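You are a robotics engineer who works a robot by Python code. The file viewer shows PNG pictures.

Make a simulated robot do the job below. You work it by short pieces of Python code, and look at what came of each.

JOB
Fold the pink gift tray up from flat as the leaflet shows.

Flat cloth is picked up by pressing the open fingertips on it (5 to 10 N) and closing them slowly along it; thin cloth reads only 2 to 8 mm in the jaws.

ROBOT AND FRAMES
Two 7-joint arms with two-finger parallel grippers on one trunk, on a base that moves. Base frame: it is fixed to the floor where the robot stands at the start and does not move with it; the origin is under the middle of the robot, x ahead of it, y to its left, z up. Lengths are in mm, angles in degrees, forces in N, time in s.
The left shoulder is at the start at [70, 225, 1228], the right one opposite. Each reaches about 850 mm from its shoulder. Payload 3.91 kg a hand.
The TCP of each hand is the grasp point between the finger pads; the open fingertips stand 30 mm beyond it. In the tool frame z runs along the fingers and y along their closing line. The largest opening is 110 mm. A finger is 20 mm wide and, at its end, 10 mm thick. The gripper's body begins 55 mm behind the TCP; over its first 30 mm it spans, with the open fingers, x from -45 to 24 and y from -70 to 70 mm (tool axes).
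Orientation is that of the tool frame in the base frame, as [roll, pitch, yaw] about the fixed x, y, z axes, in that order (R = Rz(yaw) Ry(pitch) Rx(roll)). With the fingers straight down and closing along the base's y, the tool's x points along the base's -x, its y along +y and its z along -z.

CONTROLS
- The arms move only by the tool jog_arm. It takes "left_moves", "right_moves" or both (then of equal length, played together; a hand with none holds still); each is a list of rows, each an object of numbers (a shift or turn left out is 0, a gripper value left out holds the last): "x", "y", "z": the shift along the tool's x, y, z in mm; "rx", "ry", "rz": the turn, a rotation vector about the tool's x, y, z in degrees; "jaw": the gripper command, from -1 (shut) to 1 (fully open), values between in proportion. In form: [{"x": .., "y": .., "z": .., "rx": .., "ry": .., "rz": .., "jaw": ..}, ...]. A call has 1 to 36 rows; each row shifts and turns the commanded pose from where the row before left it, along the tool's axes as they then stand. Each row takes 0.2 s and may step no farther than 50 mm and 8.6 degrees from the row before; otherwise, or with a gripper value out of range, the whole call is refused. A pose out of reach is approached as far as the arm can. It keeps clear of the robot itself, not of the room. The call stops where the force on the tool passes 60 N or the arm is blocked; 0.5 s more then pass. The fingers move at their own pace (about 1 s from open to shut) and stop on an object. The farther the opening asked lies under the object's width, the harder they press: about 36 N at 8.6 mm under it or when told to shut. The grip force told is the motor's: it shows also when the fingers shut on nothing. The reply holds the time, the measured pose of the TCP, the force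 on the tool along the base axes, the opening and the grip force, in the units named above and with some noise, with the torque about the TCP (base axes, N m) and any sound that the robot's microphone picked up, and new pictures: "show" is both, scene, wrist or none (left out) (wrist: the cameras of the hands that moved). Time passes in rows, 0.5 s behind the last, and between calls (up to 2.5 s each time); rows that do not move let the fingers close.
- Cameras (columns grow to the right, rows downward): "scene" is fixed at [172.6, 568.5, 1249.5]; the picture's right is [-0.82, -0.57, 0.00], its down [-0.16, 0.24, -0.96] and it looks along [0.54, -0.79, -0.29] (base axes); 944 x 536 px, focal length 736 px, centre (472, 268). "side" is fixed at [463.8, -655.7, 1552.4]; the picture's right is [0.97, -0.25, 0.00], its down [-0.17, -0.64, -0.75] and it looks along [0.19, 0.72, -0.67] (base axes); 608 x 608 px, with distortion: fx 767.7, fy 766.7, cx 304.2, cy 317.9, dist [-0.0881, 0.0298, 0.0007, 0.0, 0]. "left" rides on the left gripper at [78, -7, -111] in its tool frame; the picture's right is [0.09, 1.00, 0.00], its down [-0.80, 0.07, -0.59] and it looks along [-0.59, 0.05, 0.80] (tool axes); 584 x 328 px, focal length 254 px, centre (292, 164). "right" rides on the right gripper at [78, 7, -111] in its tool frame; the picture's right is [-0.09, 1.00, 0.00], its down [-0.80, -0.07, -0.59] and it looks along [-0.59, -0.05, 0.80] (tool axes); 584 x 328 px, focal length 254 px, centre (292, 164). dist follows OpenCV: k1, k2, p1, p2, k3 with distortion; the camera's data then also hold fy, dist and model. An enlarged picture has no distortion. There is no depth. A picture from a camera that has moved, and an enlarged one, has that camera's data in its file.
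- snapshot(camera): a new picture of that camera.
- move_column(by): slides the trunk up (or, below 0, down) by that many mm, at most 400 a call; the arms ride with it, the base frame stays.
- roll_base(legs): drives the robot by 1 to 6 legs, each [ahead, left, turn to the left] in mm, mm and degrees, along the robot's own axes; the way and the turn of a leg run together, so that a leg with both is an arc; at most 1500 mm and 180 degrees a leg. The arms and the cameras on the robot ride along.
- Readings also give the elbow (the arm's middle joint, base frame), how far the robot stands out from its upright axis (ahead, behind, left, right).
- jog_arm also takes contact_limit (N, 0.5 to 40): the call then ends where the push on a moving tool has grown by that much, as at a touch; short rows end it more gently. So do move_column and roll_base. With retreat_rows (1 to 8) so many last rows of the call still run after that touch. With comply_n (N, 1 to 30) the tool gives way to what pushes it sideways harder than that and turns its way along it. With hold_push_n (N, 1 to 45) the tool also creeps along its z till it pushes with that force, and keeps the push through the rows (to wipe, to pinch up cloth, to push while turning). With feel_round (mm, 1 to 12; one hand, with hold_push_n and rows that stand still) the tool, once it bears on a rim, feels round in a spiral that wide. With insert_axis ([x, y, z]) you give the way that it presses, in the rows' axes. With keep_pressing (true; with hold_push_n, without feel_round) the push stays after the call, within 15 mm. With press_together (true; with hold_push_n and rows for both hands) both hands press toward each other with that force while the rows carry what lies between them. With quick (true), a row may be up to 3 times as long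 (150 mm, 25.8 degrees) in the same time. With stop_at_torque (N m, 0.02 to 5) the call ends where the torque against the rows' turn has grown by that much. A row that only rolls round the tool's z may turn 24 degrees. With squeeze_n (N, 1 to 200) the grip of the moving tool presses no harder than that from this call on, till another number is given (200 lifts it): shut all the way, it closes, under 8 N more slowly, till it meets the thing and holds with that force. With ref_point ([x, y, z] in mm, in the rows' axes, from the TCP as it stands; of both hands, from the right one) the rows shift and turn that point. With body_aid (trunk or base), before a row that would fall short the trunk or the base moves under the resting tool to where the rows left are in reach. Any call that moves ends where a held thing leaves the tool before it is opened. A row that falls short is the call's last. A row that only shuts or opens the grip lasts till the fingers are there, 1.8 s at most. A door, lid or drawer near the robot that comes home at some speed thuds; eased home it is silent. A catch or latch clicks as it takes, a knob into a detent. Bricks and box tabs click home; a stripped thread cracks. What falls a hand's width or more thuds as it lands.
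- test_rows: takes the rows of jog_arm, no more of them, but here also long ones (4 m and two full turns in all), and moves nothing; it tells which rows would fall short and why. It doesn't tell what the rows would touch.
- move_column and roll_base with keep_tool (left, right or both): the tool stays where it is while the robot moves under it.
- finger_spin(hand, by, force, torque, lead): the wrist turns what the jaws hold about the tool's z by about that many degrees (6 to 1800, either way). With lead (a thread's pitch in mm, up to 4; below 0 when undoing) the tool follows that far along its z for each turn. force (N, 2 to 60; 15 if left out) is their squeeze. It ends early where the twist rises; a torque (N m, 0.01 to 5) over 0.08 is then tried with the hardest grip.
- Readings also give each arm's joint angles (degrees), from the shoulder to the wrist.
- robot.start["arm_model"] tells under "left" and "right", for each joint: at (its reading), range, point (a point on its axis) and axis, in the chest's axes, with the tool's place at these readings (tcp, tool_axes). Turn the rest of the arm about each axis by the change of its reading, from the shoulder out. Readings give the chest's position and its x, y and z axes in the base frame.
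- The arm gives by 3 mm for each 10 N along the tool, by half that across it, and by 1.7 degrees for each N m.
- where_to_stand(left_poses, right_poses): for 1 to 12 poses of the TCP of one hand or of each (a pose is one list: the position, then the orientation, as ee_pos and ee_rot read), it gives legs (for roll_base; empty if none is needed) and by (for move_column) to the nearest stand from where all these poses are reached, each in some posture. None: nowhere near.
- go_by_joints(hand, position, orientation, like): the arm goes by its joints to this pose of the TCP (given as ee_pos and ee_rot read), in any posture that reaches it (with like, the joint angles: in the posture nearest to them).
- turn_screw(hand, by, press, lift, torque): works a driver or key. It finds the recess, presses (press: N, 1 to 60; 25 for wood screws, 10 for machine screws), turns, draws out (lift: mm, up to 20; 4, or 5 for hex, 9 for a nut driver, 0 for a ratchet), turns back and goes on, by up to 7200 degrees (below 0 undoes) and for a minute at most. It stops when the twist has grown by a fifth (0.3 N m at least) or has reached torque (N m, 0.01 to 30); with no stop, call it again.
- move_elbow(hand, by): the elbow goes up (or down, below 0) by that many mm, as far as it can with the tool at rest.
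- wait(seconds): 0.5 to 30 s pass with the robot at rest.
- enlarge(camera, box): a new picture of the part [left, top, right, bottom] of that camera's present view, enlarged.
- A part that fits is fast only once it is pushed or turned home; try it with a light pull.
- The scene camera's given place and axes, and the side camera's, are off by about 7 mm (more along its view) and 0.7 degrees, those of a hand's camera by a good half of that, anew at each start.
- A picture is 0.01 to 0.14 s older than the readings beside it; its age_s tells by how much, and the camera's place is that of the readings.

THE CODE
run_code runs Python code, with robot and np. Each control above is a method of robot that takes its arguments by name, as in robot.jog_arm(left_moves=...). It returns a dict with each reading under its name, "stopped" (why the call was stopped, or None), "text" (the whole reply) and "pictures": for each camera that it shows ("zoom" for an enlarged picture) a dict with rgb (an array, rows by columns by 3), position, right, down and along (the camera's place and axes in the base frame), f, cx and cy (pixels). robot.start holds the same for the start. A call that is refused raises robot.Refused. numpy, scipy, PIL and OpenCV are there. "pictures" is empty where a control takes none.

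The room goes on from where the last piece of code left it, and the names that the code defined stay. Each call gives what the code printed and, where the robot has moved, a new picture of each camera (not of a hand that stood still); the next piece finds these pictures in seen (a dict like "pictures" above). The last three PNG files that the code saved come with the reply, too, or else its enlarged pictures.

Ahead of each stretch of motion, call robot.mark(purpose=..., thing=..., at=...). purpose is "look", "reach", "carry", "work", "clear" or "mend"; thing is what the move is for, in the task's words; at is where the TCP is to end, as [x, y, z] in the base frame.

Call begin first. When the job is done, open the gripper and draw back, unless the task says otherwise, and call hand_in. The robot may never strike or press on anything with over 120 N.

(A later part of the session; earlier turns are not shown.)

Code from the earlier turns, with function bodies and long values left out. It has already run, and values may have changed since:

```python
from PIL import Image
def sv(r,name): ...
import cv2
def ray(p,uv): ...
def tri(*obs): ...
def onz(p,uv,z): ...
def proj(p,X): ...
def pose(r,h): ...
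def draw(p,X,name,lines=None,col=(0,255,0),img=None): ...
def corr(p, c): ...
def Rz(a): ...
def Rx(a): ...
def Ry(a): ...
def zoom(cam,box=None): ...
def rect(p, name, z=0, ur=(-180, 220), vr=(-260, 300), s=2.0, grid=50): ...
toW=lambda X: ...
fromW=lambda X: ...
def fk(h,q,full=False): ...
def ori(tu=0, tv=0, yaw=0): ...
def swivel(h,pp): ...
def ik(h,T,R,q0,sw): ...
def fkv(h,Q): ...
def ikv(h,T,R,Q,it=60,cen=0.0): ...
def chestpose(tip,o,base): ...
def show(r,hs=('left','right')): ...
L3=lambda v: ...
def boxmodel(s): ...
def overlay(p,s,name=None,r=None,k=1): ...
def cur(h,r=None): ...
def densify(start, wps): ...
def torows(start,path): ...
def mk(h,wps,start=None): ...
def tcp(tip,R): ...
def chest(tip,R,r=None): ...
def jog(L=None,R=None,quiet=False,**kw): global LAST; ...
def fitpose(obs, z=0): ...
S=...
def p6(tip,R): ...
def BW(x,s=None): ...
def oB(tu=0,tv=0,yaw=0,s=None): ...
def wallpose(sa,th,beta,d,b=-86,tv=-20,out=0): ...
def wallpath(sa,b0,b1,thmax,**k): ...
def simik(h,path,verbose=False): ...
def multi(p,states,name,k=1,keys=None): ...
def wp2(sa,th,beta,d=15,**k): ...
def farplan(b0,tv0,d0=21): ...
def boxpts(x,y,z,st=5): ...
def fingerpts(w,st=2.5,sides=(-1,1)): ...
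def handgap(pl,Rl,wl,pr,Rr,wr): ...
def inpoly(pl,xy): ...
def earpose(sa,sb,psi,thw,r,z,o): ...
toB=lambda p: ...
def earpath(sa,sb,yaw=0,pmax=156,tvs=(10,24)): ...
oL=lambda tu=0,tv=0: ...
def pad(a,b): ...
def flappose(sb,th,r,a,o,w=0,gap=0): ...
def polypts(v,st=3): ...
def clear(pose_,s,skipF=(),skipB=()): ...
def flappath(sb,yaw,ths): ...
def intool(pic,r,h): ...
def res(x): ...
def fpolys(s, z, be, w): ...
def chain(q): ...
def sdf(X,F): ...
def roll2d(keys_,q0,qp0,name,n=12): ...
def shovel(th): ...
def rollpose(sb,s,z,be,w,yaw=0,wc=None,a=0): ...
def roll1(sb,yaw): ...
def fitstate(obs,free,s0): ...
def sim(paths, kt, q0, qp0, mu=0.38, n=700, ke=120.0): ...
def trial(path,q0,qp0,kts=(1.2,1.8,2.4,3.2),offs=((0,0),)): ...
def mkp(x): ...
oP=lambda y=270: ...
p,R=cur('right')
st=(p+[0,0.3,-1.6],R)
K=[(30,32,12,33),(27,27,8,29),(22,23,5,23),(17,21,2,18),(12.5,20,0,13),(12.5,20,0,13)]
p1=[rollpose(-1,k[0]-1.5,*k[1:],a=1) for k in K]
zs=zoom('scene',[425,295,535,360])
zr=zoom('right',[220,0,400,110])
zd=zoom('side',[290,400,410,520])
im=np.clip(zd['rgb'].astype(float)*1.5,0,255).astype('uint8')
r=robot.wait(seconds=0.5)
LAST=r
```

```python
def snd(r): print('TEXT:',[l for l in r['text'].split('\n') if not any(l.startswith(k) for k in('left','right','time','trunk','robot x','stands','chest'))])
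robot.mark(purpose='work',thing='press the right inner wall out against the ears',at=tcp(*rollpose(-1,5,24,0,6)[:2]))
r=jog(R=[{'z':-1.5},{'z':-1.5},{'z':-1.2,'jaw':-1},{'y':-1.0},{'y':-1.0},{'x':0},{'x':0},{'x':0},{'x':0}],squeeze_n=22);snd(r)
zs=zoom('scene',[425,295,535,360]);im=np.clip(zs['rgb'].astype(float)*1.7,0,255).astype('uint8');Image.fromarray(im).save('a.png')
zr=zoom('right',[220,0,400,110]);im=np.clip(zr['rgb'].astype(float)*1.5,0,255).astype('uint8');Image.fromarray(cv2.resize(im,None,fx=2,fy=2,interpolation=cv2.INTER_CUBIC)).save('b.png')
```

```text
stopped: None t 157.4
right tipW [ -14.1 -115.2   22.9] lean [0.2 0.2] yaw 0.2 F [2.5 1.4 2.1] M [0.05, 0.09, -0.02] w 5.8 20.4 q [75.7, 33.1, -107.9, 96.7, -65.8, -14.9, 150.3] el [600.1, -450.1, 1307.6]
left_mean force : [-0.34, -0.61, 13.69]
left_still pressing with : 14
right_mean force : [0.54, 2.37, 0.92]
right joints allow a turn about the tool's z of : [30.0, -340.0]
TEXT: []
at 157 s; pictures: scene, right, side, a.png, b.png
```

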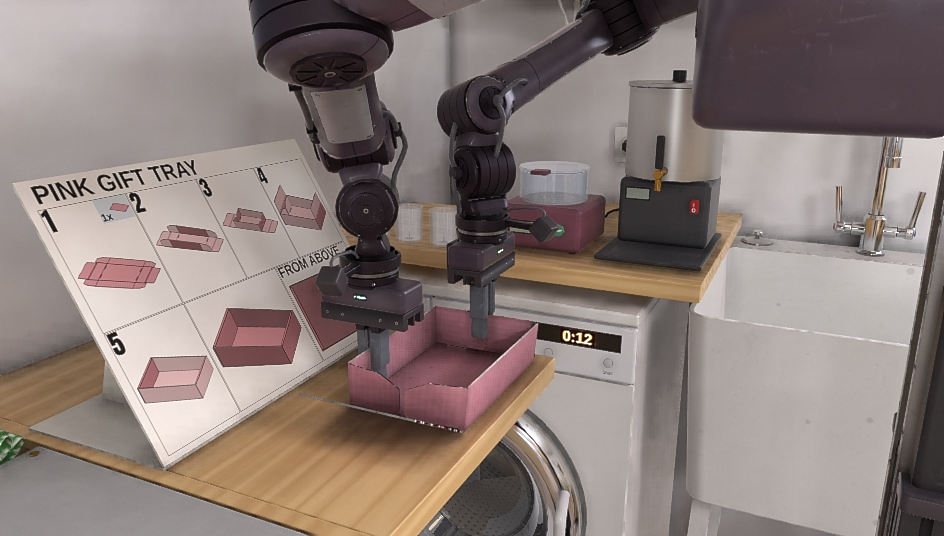

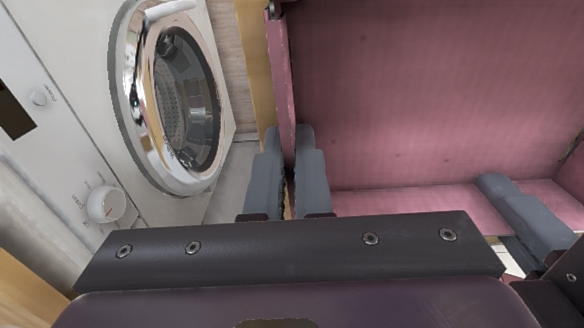

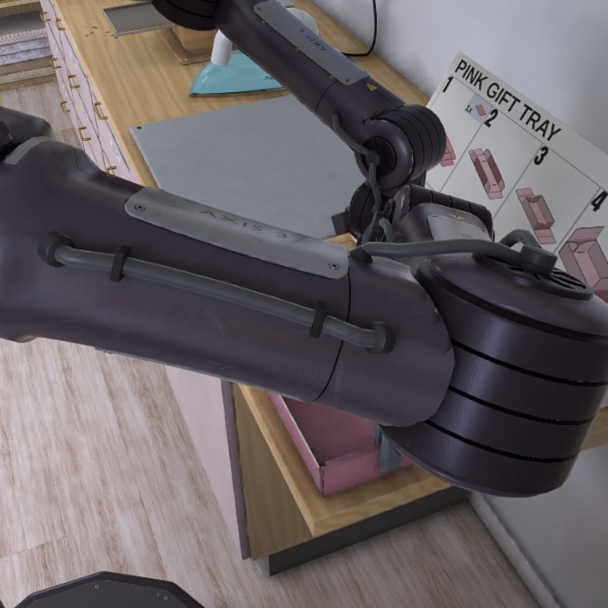

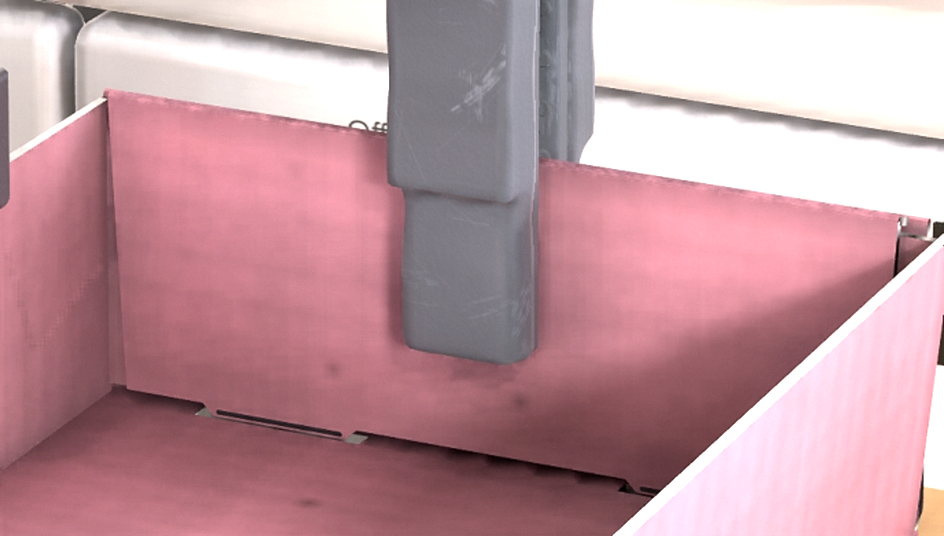

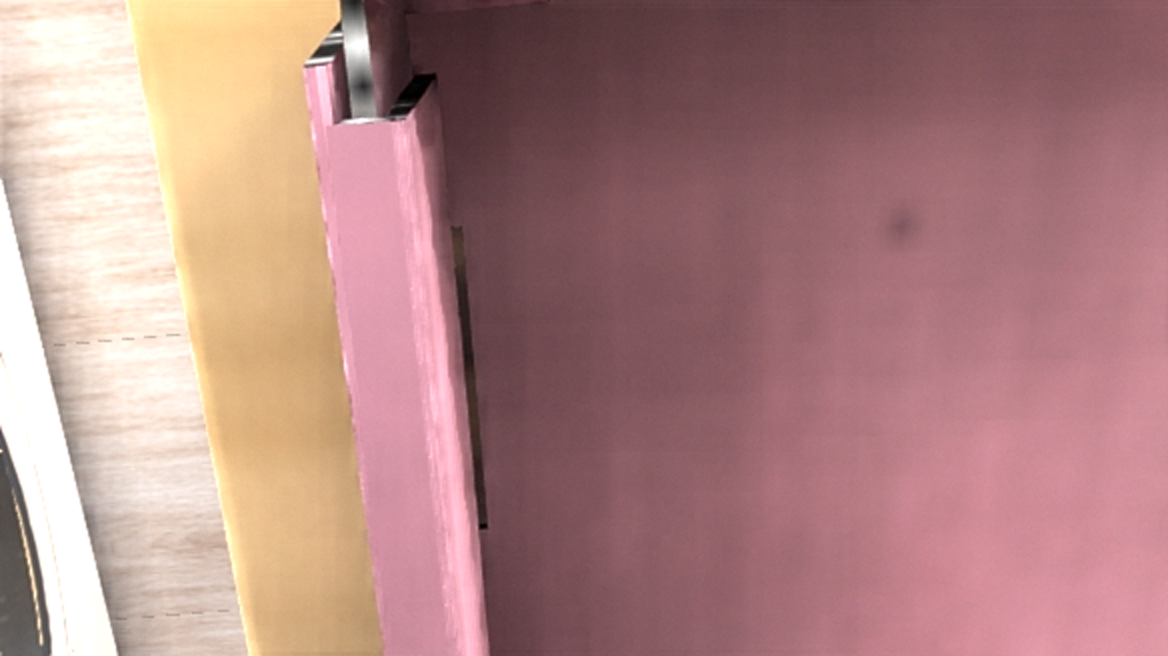

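```python
robot.mark(purpose='work',thing='press the right inner wall down into its slots',at=tcp(*rollpose(-1,5,19,0,6)[:2]))
r=jog(R=[{'z':1.2,'jaw':-1}]*7+[{'x':0}]*2,squeeze_n=14,contact_limit=25);snd(r)
zs=zoom('scene',[425,295,535,360]);im=np.clip(zs['rgb'].astype(float)*1.7,0,255).astype('uint8');Image.fromarray(im).save('a.png')
zr=zoom('right',[220,0,400,110]);im=np.clip(zr['rgb'].astype(float)*1.5,0,255).astype('uint8');Image.fromarray(cv2.resize(im,None,fx=2,fy=2,interpolation=cv2.INTER_CUBIC)).save('b.png')
```

```text
stopped: None t 159.4
right tipW [ -12.9 -115.2   20.3] lean [0.2 0.3] yaw 0.2 F [-1.5 -0.7 19.1] M [-0.14, 0.06, -0.03] w 6.4 15.6 q [75.4, 32.7, -107.8, 95.8, -65.8, -14.8, 149.9] el [601.2, -446.5, 1309.5]
left_mean force : [1.06, -0.66, 14.59]
left_still pressing with : 14
right_mean force : [-2.49, -1.94, 19.14]
right joints allow a turn about the tool's z of : [30.0, -340.0]
heard : click, click
TEXT: ['heard: click, click']
at 159 s; pictures: scene, side, a.png, b.png
```

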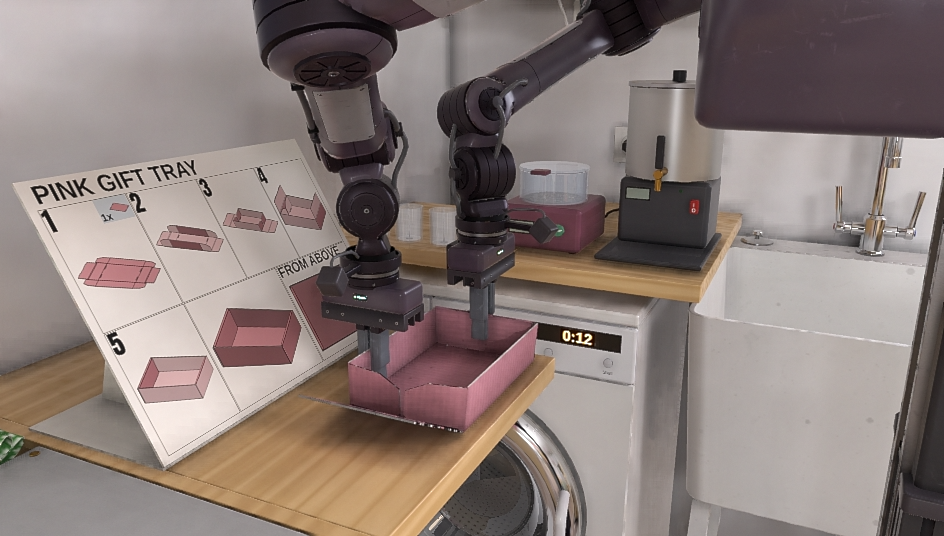

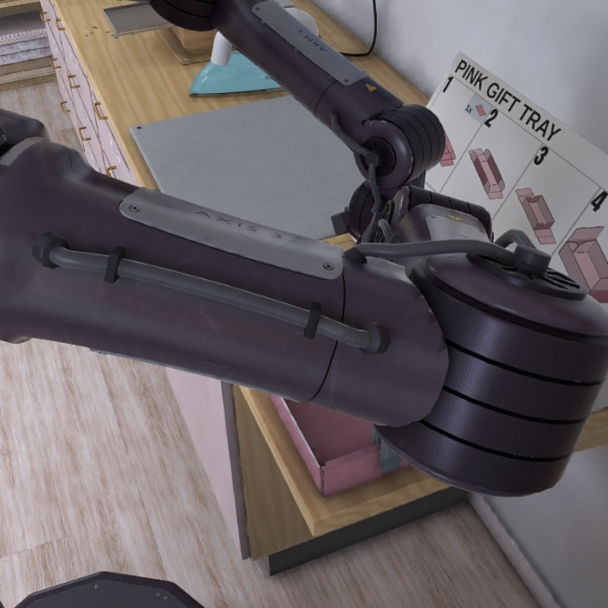

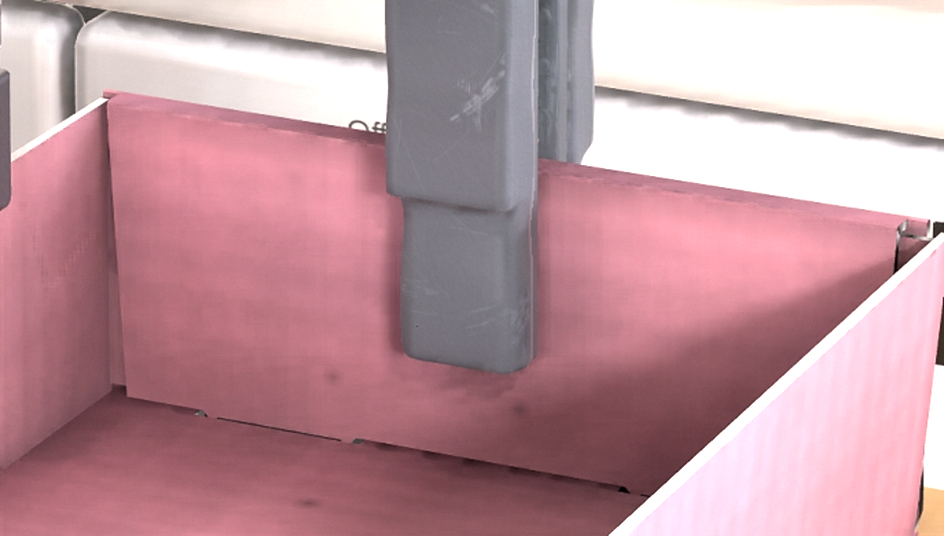

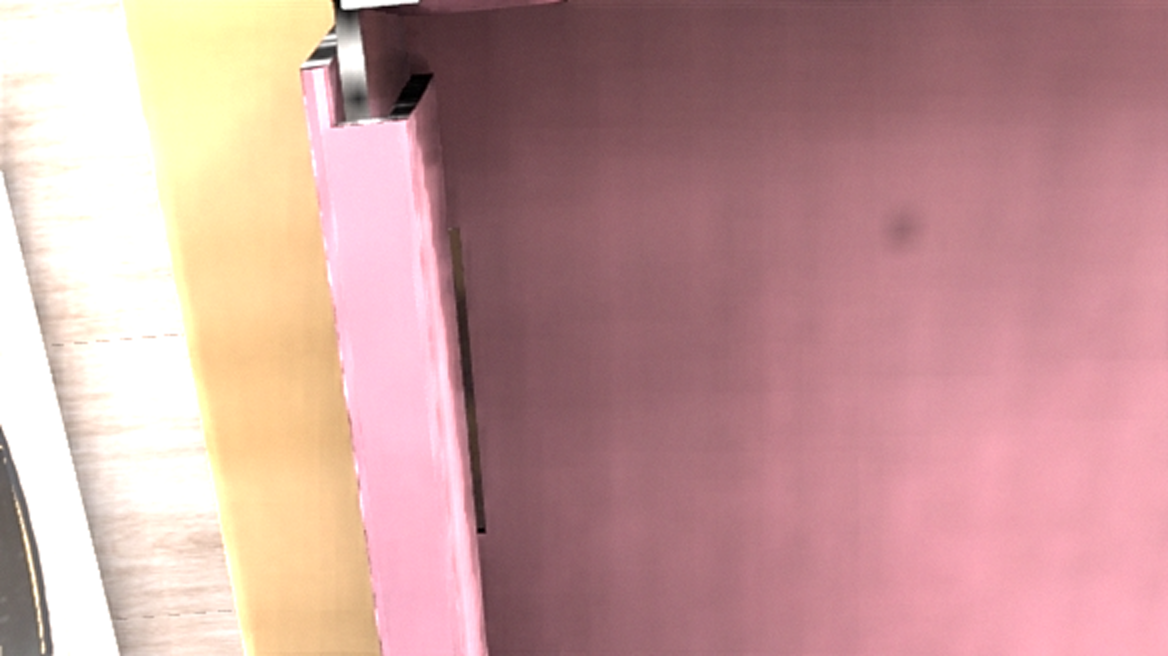

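```python
S.update(u=-14.6,v=-12,yaw=0.2,N=85,F=90,R=90,Rs=90,Ri=90,NR=90,FR=90,L=28,NL=82,FL=85)
p,R=cur('right')
robot.mark(purpose='clear',thing='locked right end wall',at=tcp(p+[0,0,42],R))
r=jog(R=[{'jaw':26/55-1},{'z':-3,'jaw':26/55-1},{'z':-8},{'z':-14}],squeeze_n=200);snd(r)
zs=zoom('scene',[425,295,535,360]);im=np.clip(zs['rgb'].astype(float)*1.7,0,255).astype('uint8');Image.fromarray(im).save('a.png')
st=cur('right')
pR=densify(st,[(BW([0,-102,60]),oB(0,0,6),26,11),(BW([-12,-94,68]),oB(0,0,28),26,14),(BW([-64,-60,68]),oB(0,0,76),26,14),(BW([-73.5,-55,58]),oB(0,0,90),26,10),(BW([-73,-55,8]),oB(0,0,90),26,14)])
print([clear(a,S)[0] for a in pR],simik('right',pR),min(handgap(*cur('left'),2,*a) for a in pR))
print(robot.test_rows(right_moves=torows(st,pR))['text'])
```

```text
stopped: None t 161.9
right tipW [ -15.4 -114.8   38.9] lean [ 0.3 -0.1] yaw 0.2 F [ 0.2  0.6 -0.4] M [-0.01, -0.01, 0.02] w 26.0 0.1 q [76.8, 34.0, -106.2, 98.8, -68.2, -14.3, 151.6] el [606.4, -452.2, 1313.1]
left_still pressing with : 14
right joints allow a turn about the tool's z of : [20.0, -340.0]
TEXT: []
[[('R', 10), ('Rs', 86)], [('Rs', 13), ('Rs', 97)], [('Rs', 12), ('Rs', 99)], [('Rs', 14), ('Rs', 102)], [('Rs', 17), ('Rs', 105)], [('Rs', 17), ('Rs', 105)], [('Rs', 17), ('Rs', 105)], [('Rs', 17), ('Rs', 105)], [('Ri', 17), ('Rs', 105)], [('N', 17), ('Rs', 105)], [('N', 17), ('Rs', 105)], [('N', 17), ('Rs', 105)], [('N', 13), ('Rs', 100)], [('N', 13), ('N', 95)], [('N', 10), ('N', 83)], [('N', 10), ('N', 70)], [('N', 10), ('N', 58)], [('floor', 9), ('N', 45)]] max err 0.0 min margin 16 38.940989127385656
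every row is in reach
at 162 s; pictures: scene, right, side, a.png
```

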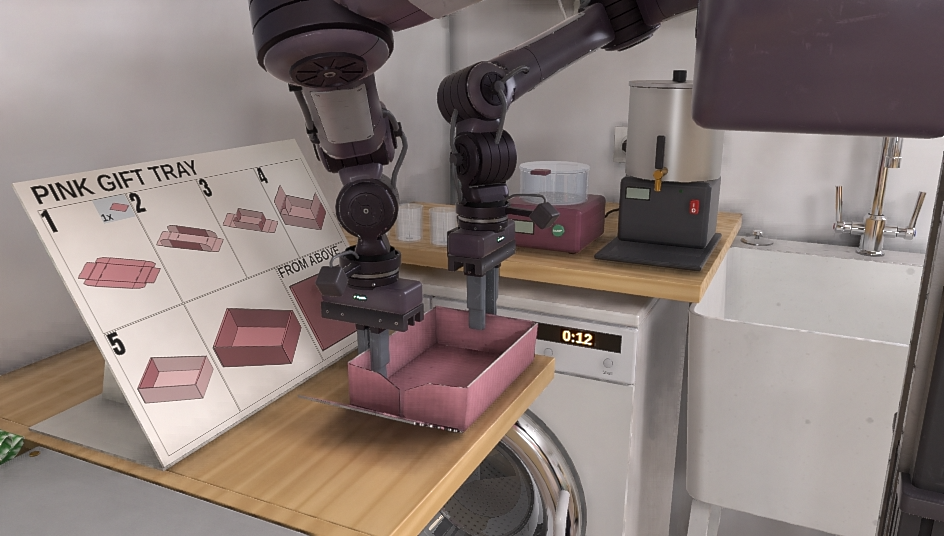

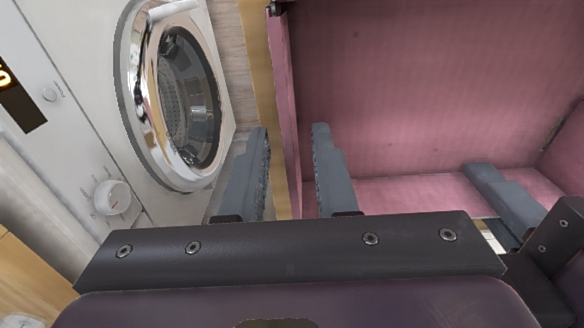

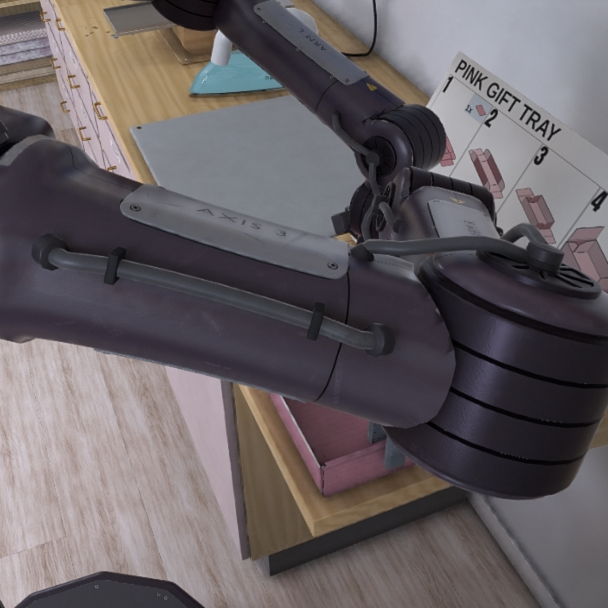

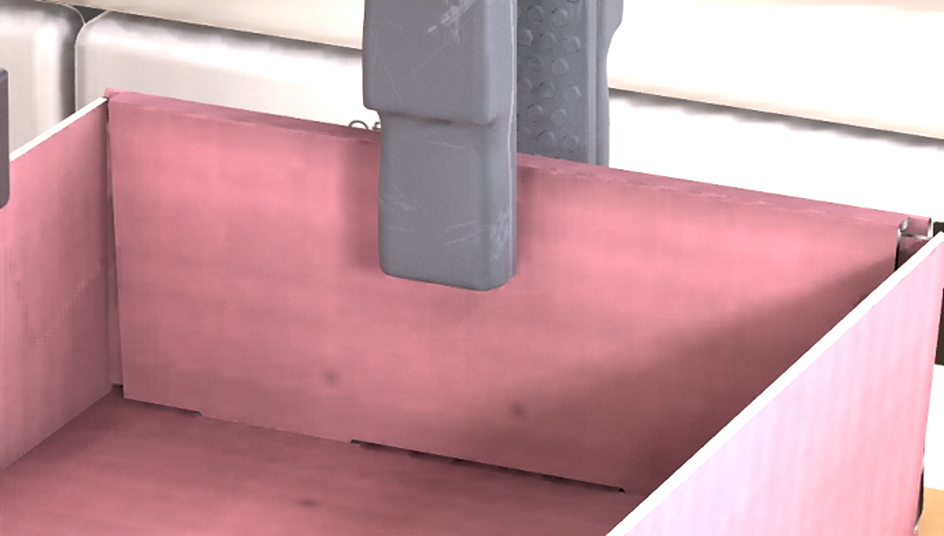

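```python
robot.mark(purpose='reach',thing='near long wall of the tray, to hold it upright',at=tcp(*pR[-1][:2]))
r=jog(R=torows(st,pR));print(pR[-1][0]);snd(r)
zs=zoom('scene',[290,260,600,460]);overlay(zs,S,'a.png',LAST);zr=zoom('right');overlay(zr,S,'b.png',LAST,2);
```

```text
stopped: None t 166.0
right tipW [-85.7 -67.4   5.6] lean [-0.1  0.1] yaw 90.5 F [0.6 0.8 0.3] M [-0.02, -0.01, 0.0] w 26.0 0.1 q [79.5, 24.4, -119.9, 105.9, -59.1, -18.5, 76.6] el [620.7, -406.5, 1315.6]
left_still pressing with : 14
right joints allow a turn about the tool's z of : [100.0, -260.0]
[-87.4 -67.3   8. ]
TEXT: []
at 166 s; pictures: scene, right, side, a.png, b.png
```

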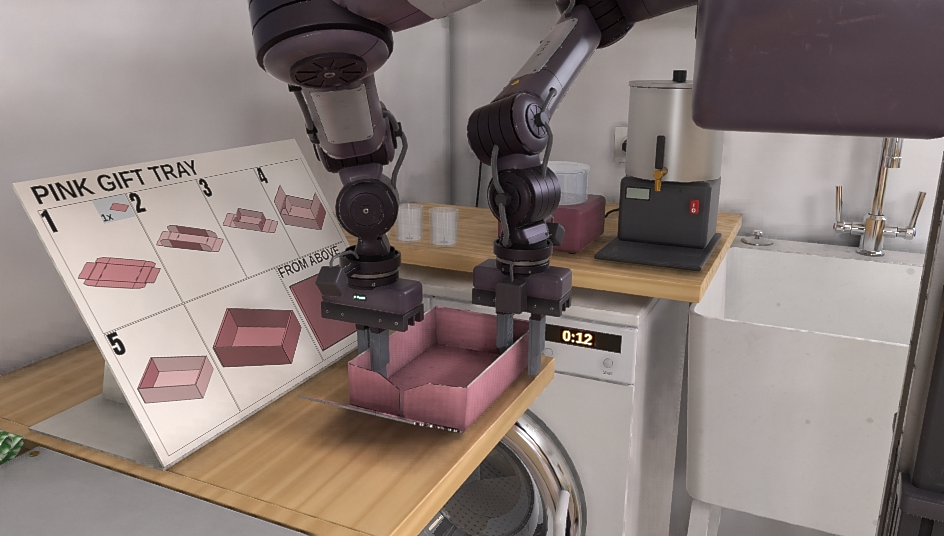

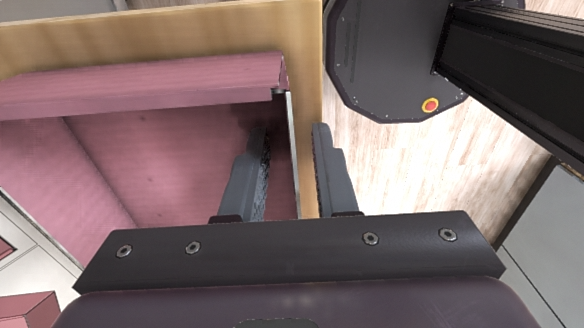

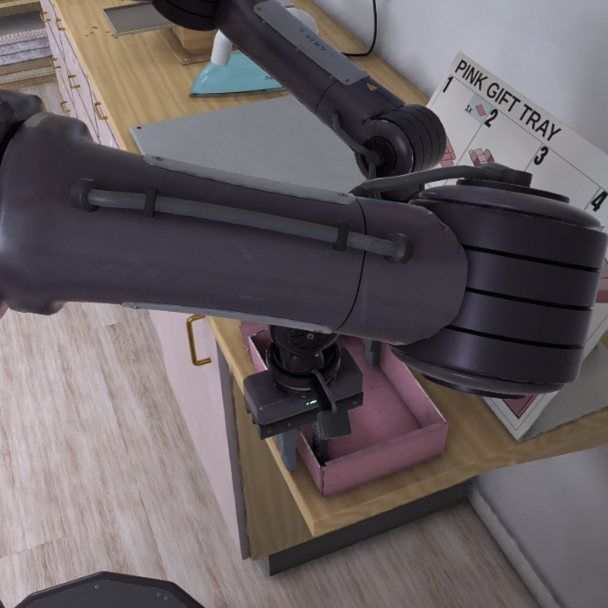

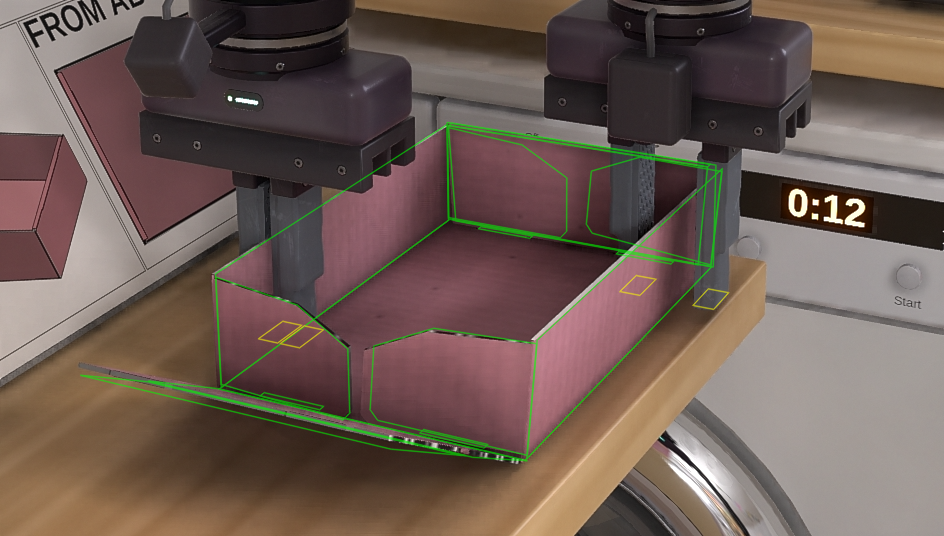

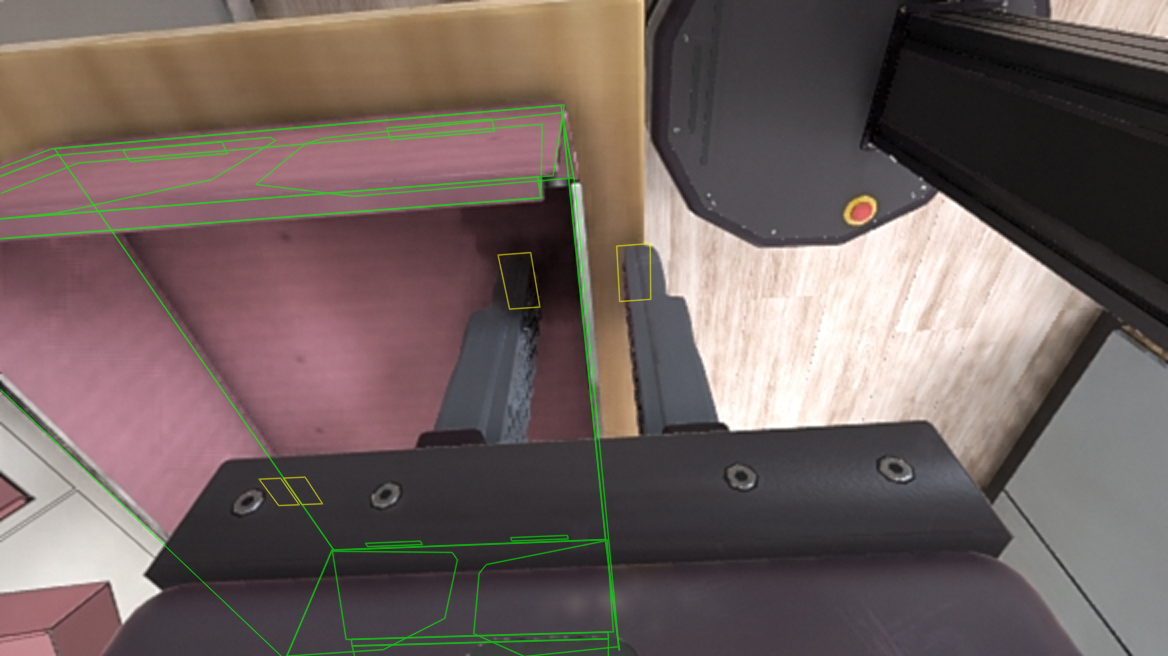

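```python
p,R=cur('right');tg=BW([-71.5,-55,1.2]);Rt=oB(0,0,90)
robot.mark(purpose='work',thing='pinch the near long wall upright as the left hand lets go',at=tcp(tg,Rt))
rowsR=torows((p,R),[((p+tg)/2,Rt,None),(tg,Rt,None),(tg,Rt,0)])+[{'jaw':-1}]*4
rowsL=[{'jaw':26/55-1},{'z':-1,'jaw':26/55-1},{'z':-2},{'z':-2},{'z':-5},{'z':-10},{'z':-14}]
r=jog(L=rowsL,R=rowsR);snd(r)
r=jog(R=[{'x':0}]*4,hold_push_n=14,keep_pressing=True);snd(r)
S.update(N=90,F=86,L=30)
zs=zoom('scene',[290,260,600,460]);overlay(zs,S,'a.png',LAST);zr=zoom('right');overlay(zr,S,'b.png',LAST,2)
sl=cur('left')
e0=rollpose(1,-128,42,33,0,180);e1=rollpose(1,-118,26,35,0,180);e2=rollpose(1,-104,22,35,0,180)
pL=densify(sl,[(BW([72,56,58]),oB(0,0,264),26,14),(BW([64,88,76]),oB(0,4,245),0,18),(BW([25,180,78]),oB(0,17,205),0,22),(BW([4,226,66]),oB(0,28,184),0,18),(e0[0],e0[1],0,14),(e1[0],e1[1],0,12),(e2[0],e2[1],0,12)])
print([clear(a,S) for a in pL],simik('left',pL),min(handgap(*a,*cur('right'),2) for a in pL))
print(len(pL),robot.test_rows(left_moves=torows(sl,pL))['text'])
```

```text
stopped: None t 168.4
left tipW [55.1 40.1 27.2] lean [ 0.2 -0.1] yaw -89.9 F [-0.3  0.   0.3] M [-0.03, 0.02, 0.0] w 26.3 0.1 q [75.2, 11.5, -103.7, 72.7, -70.0, -9.2, 63.4] el [561.5, 189.9, 1295.3]
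right tipW [-87.3 -67.3   1.5] lean [-0.2 -0. ] yaw 90.2 F [0.7 1.6 1. ] M [0.01, -0.19, 0.04] w 1.4 36.3 q [78.9, 24.4, -120.1, 105.7, -58.7, -19.2, 76.8] el [617.8, -407.6, 1315.2]
left joints allow a turn about the tool's z of : [260.0, -120.0]
right joints allow a turn about the tool's z of : [110.0, -260.0]
TEXT: []
stopped: None t 169.4
right tipW [-87.3 -67.4   1.3] lean [-0.2 -0. ] yaw 90.3 F [-0.6 -1.  13. ] M [0.18, -0.12, 0.08] w 1.4 35.6 q [78.8, 24.5, -120.0, 105.4, -58.6, -19.1, 76.5] el [617.8, -407.6, 1315.2]
left_mean force : [-0.09, -0.15, 0.25]
right_mean force : [-0.66, -0.41, 12.28]
right_still pressing with : 14
right joints allow a turn about the tool's z of : [110.0, -260.0]
TEXT: []
[([('F', 8), ('F', 74)], 39), ([('F', 8), ('F', 85)], 50), ([('F', 11), ('F', 95)], 60), ([('F', 13), ('F', 101)], 66), ([('F', 19), ('F', 106)], 71), ([('F', 25), ('F', 112)], 77), ([('F', 26), ('Li', 108)], 77), ([('FL', 29), ('Li', 101)], 77), ([('FL', 34), ('Li', 100)], 76), ([('Li', 36), ('Li', 101)], 76), ([('Li', 28), ('Li', 103)], 76), ([('Li', 22), ('Li', 107)], 76), ([('Li', 19), ('Li', 107)], 73), ([('Li', 20), ('Li', 108)], 69), ([('Li', 22), ('Li', 110)], 66), ([('Li', 26), ('Li', 113)], 63), ([('Li', 24), ('Li', 105)], 50), ([('Li', 28), ('Li', 97)], 37), ([('Li', 27), ('Li', 89)], 29), ([('Li', 27), ('Li', 80)], 21), ([('Li', 23), ('Li', 74)], 19), ([('Li', 17), ('Li', 68)], 17)] max err 0.0 min margin 15 53.410093032999285
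22 every row is in reach
at 169 s; pictures: scene, right, left, side, a.png, b.png
```

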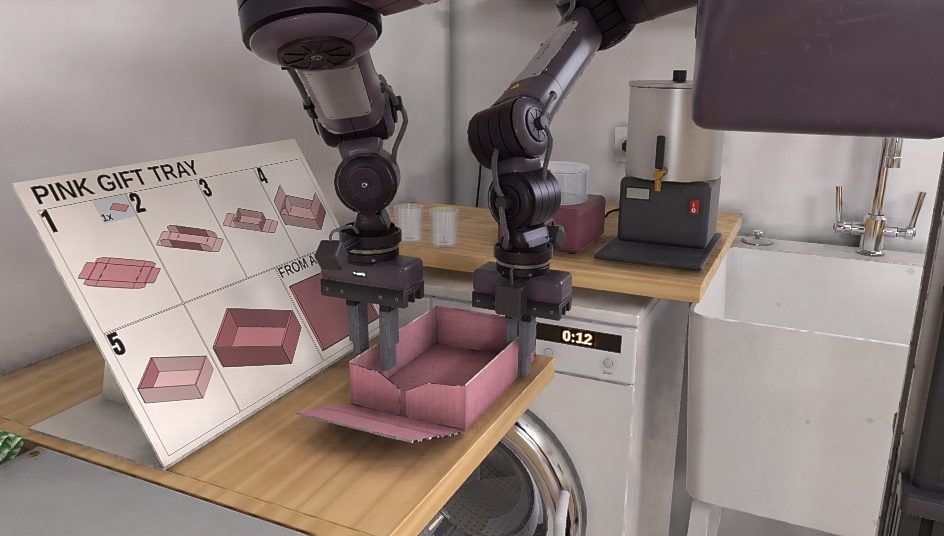

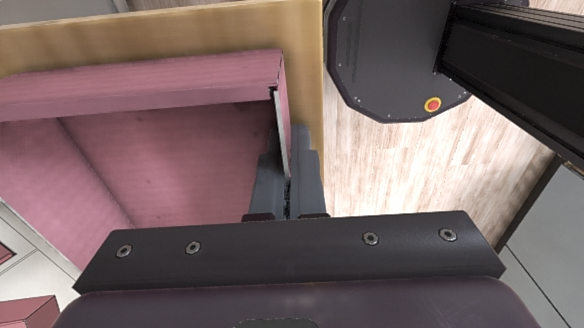

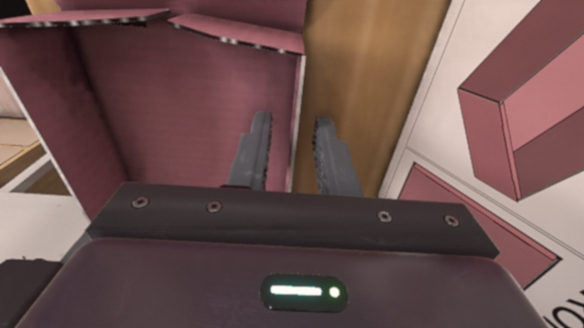

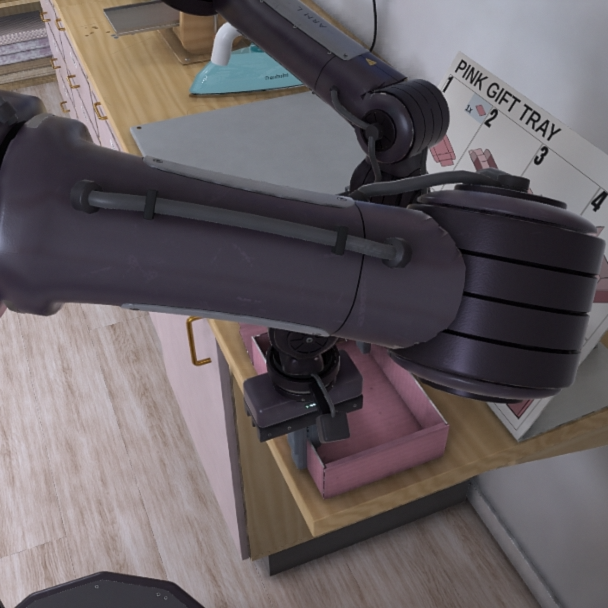

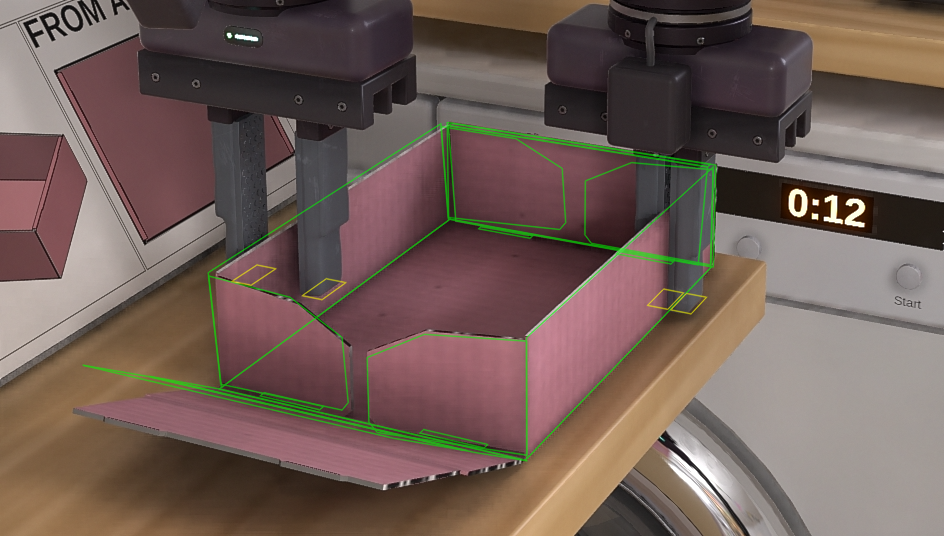

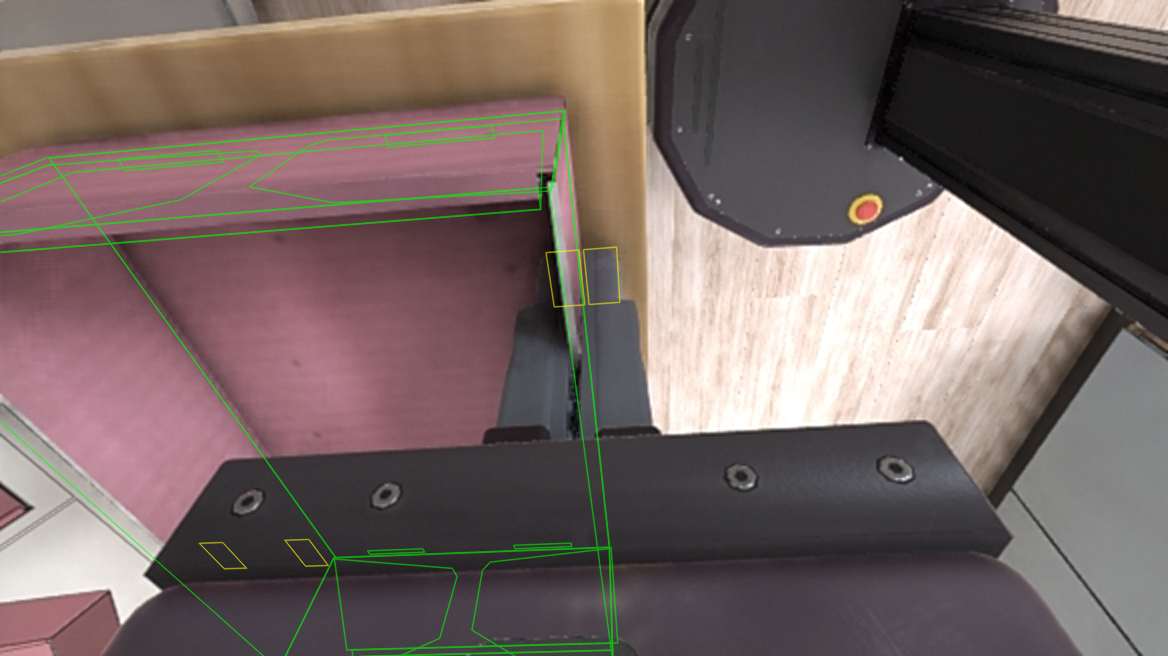

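```python
s=fitstate([(zs,(386,485),'Li',2),(zs,(75,408),'Li',1),(zs,(369,352),'NL',3),(zs,(351,346),'FL',3),(zs,(216,272),'F',1),(zs,(527,336),'N',1)],['L','NL','FL','F','N'],S)
S.update(L=s['L'],F=89)
th=np.radians(S['L']);E=np.array([-107.5*np.cos(th),107.5*np.sin(th)]);print(E)
def edgepad(t,d=15):
    t=np.radians(t);return np.array([-107.5*np.cos(t)-1,107.5*np.sin(t)])+d*np.array([.574,-.819])-[8.2,5.7]
pd=edgepad(S['L']);print(pd)
e0=rollpose(1,-128,38,33,0,180);e1=rollpose(1,-119,pd[1]+3,35,0,180);e2=rollpose(1,pd[0]-6,pd[1]-1,35,0,180)
pL=densify(sl,[(BW([72,56,58]),oB(0,0,264),26,14),(BW([64,88,72]),oB(0,4,245),0,18),(BW([25,180,70]),oB(0,17,205),0,22),(BW([4,226,58]),oB(0,28,184),0,18),(e0[0],e0[1],0,14),(e1[0],e1[1],0,12),(e2[0],e2[1],0,12)])
print([clear(a,S) for a in pL[-6:]])
robot.mark(purpose='reach',thing='left end flap of the tray',at=tcp(*pL[-1][:2]))
r=jog(L=torows(sl,pL[:-2]));print(pL[-3][0]);snd(r)
overlay(zoom('scene',[230,260,600,480]),S,'a.png',LAST);overlay(zoom('left'),S,'b.png',LAST,2);
```

```text
{'L': np.float64(21.5), 'NL': np.float64(84.5), 'FL': np.float64(87.1), 'F': np.float64(89.9), 'N': np.float64(89.6)} res [-1.3 -0.4 -1.1 -0.   1.5  1.5  0.1  0.2 -0.7  1.8  0.4  1.8]
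[-100.    39.4]
[-100.6   21.4]
[([('Li', 22), ('Li', 108)], 44), ([('Li', 21), ('Li', 102)], 33), ([('Li', 16), ('Li', 95)], 26), ([('Li', 15), ('Li', 87)], 19), ([('Li', 11), ('Li', 82)], 17), ([('Li', 7), ('Li', 76)], 15)]
stopped: None t 174.5
left tipW [-15.3 211.7  23.7] lean [-0.2 35.4] yaw -180.0 F [ 0.8 -0.4  0.2] M [-0.06, -0.01, -0.01] w 0.0 16.9 q [75.7, 63.2, -118.5, 99.0, -29.5, 16.7, -54.4] el [393.1, 390.2, 1327.3]
right_still pressing with : 14
left joints allow a turn about the tool's z of : [120.0, -240.0]
[-15.4 212.3  23.1]
TEXT: []
at 175 s; pictures: scene, left, side, a.png, b.png
```

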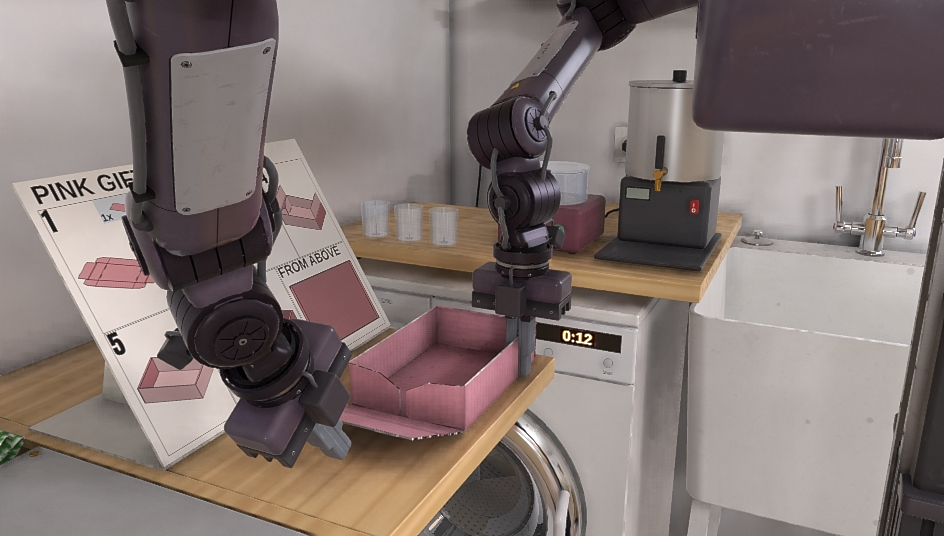

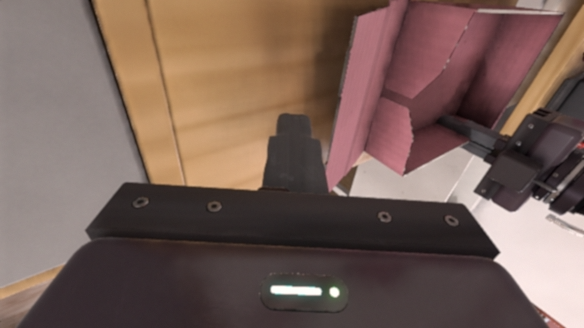

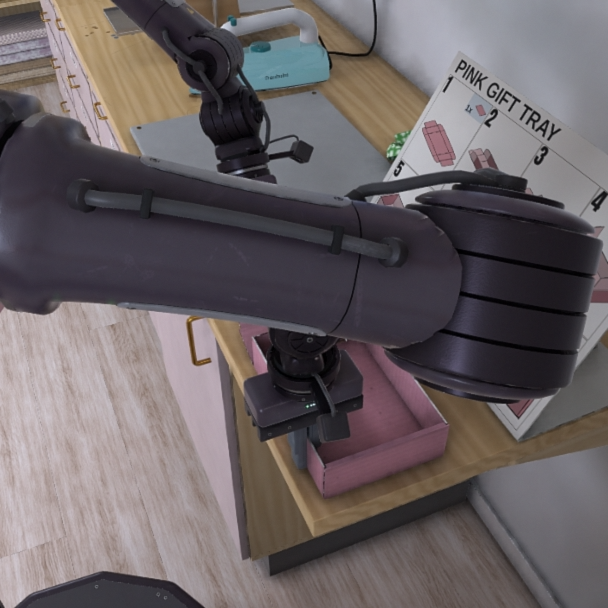

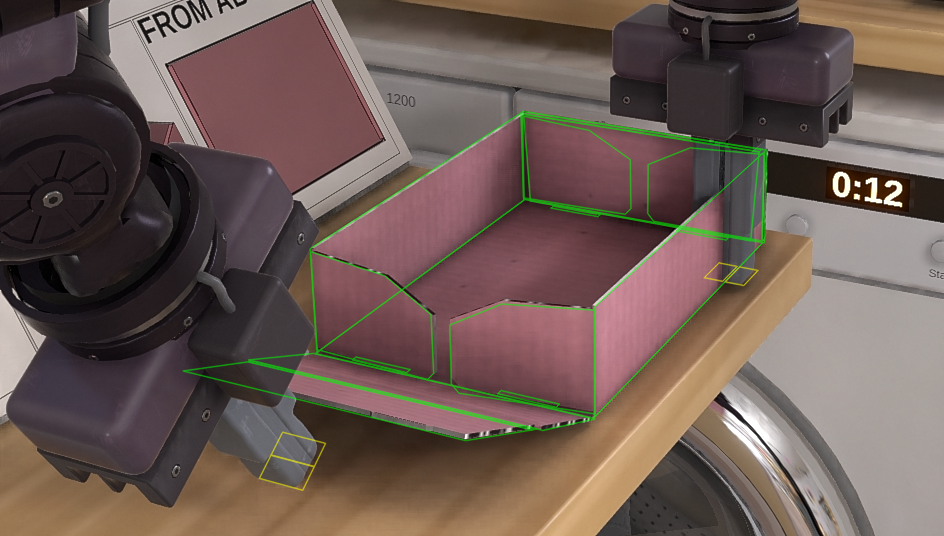

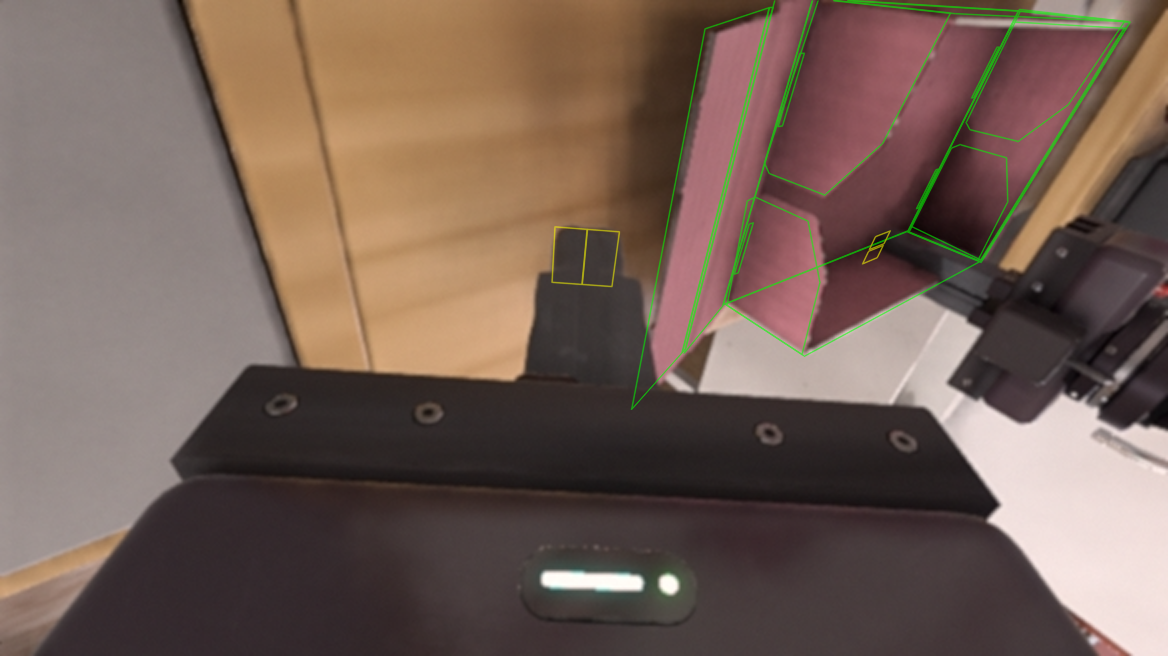

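```python
print(S)
print(cur('left'),cur('right'))
p1=zoom('scene',[290,260,600,460])
p2=zoom('side')
p3=zoom('left')
```

```text
{'u': -14.6, 'v': -12, 'yaw': 0.2, 'N': 90, 'F': 89, 'NR': 90, 'FR': 90, 'FL': 85, 'NL': 82, 'z': -1.0, 'L': np.float64(21.516405510055296), 'R': 90, 'Rs': 90, 'Ri': 90}
(array([-15.3, 211.7,  23.7]), array([[ 1. ,  0. ,  0. ],
       [ 0. , -0.8, -0.6],
       [ 0. ,  0.6, -0.8]])) (array([-87.1, -67.3,   1.3]), array([[-0., -1.,  0.],
       [-1.,  0., -0.],
       [-0., -0., -1.]]))
at 175 s; pictures: 269_zoom.png
```

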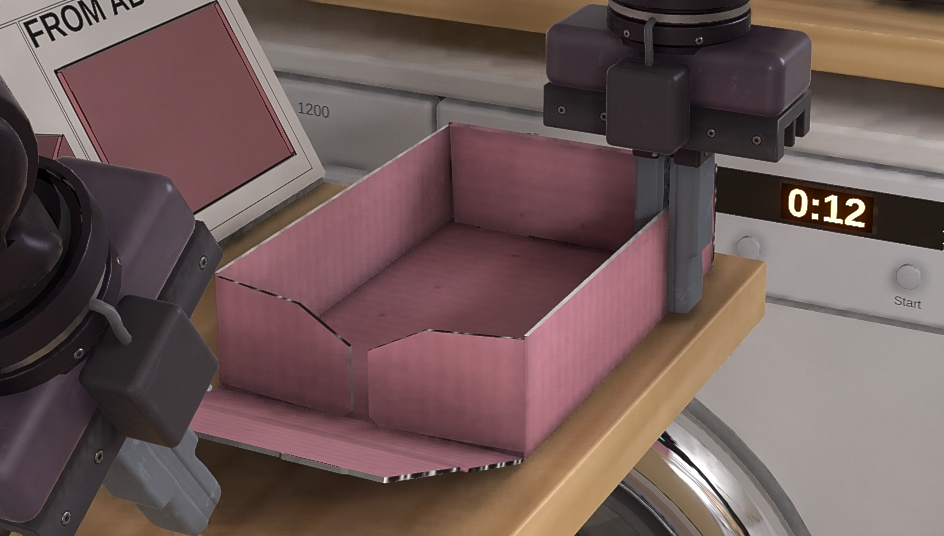

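```python
overlay(p1,S,'a.png',LAST);overlay(p2,S,'b.png',LAST,2);overlay(p3,S,'c.png',LAST,2)
keys=[(-107,20,35,0),(-100,22,35,0),(-88.6,43.7,35,0),(-74,60.6,35,0),(-58.5,73,35,0)]
for k in keys: print(k,rollpose(1,*k,180)[0])
for t in [21,30,40,50,60,70,80,90]: print(t,edgepad(t))
for k in [(-36,91,28,40),(-22,92,27,40),(-10,91,26,40),(-2,90,25,40)]: print(k,rollpose(1,*k,180)[0])
allk=keys+[(-36,91,28,40),(-22,92,27,40),(-10,91,26,40),(-2,90,25,40),(5,89,25,40),(12,86,24,40),(18,82,24,40),(23,77,23,40),(27,71,23,40),(31,64,22,40),(33,57,21,40),(31,49,19,37),(30.5,45,18,37),(30.5,41,17,37),(30.5,37,15,37),(28.5,32,12,33),(25.5,27,8,29),(20.5,23,5,23),(15.5,21,2,18),(11,20,0,13)]
path=[rollpose(1,*k,180) for k in allk]
print(simik('left',path))
pr,Rr=cur('right')
print([round(handgap(p,R,w,pr,Rr,2)) for p,R,w in path])
print(LAST['text'])
```

```text
(-107, 20, 35, 0) [-15.3 200.3  18.7]
(-100, 22, 35, 0) [-15.3 193.3  20.7]
(-88.6, 43.7, 35, 0) [-15.3 181.9  42.4]
(-74, 60.6, 35, 0) [-15.2 167.3  59.3]
(-58.5, 73, 35, 0) [-15.2 151.8  71.7]
21 [-100.9   20.5]
30 [-93.7  35.8]
40 [-82.9  51.1]
50 [-69.7  64.4]
60 [-54.3  75.1]
70 [-37.4  83. ]
80 [-19.3  87.9]
90 [-0.6 89.5]
(-36, 91, 28, 40) [-15.2 147.   80.3]
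(-22, 92, 27, 40) [-15.1 133.1  81.6]
(-10, 91, 26, 40) [-15.1 121.3  80.9]
(-2, 90, 25, 40) [-15.  113.4  80.2]
max err 0.0 min margin 20
[212, 205, 193, 181, 166, 142, 128, 117, 109, 103, 96, 91, 84, 78, 71, 66, 63, 62, 60, 57, 52, 47, 45, 43, 42]
time_s: 174.5
left_ee_pos: [618.3, 144.0, 921.4]
left_ee_rot: [144.6, -0.1, 8.7]
left_force: [0.9, -0.3, 0.2]
left_moment: [-0.06, -0.02, -0.01]
left_gripper_width: 0.0
left_grasp_force: 16.9
left_joint angles: [75.7, 63.2, -118.5, 99.0, -29.5, 16.7, -54.4]
left_elbow: [393.1, 390.2, 1327.3]
right_ee_pos: [591.6, -159.8, 904.6]
right_ee_rot: [-179.8, 0.0, -81.4]
right_force: [-1.1, -2.4, 12.3]
right_still pressing with: 14
right_moment: [0.03, -0.05, 0.06]
right_gripper_width: 1.4
right_grasp_force: 35.7
right_joint angles: [78.8, 24.7, -119.8, 105.3, -58.7, -18.9, 76.2]
right_elbow: [618.7, -406.2, 1311.5]
left joints allow a turn about the tool's z of: [120.0, -240.0]
trunk travel left (down, up): [-873.0, 67.0]
robot x, y, heading: [236.9, -117.7, 6.9]
stands out: [507.0, 265.0, 560.0, 406.0]
chest position: [244.2, -115.4, 1377.6]
chest axes: [[0.993, 0.1179, -0.0027], [-0.1179, 0.993, -0.0008], [0.0026, 0.0011, 1.0]]
at 175 s; pictures: a.png, b.png, c.png
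```

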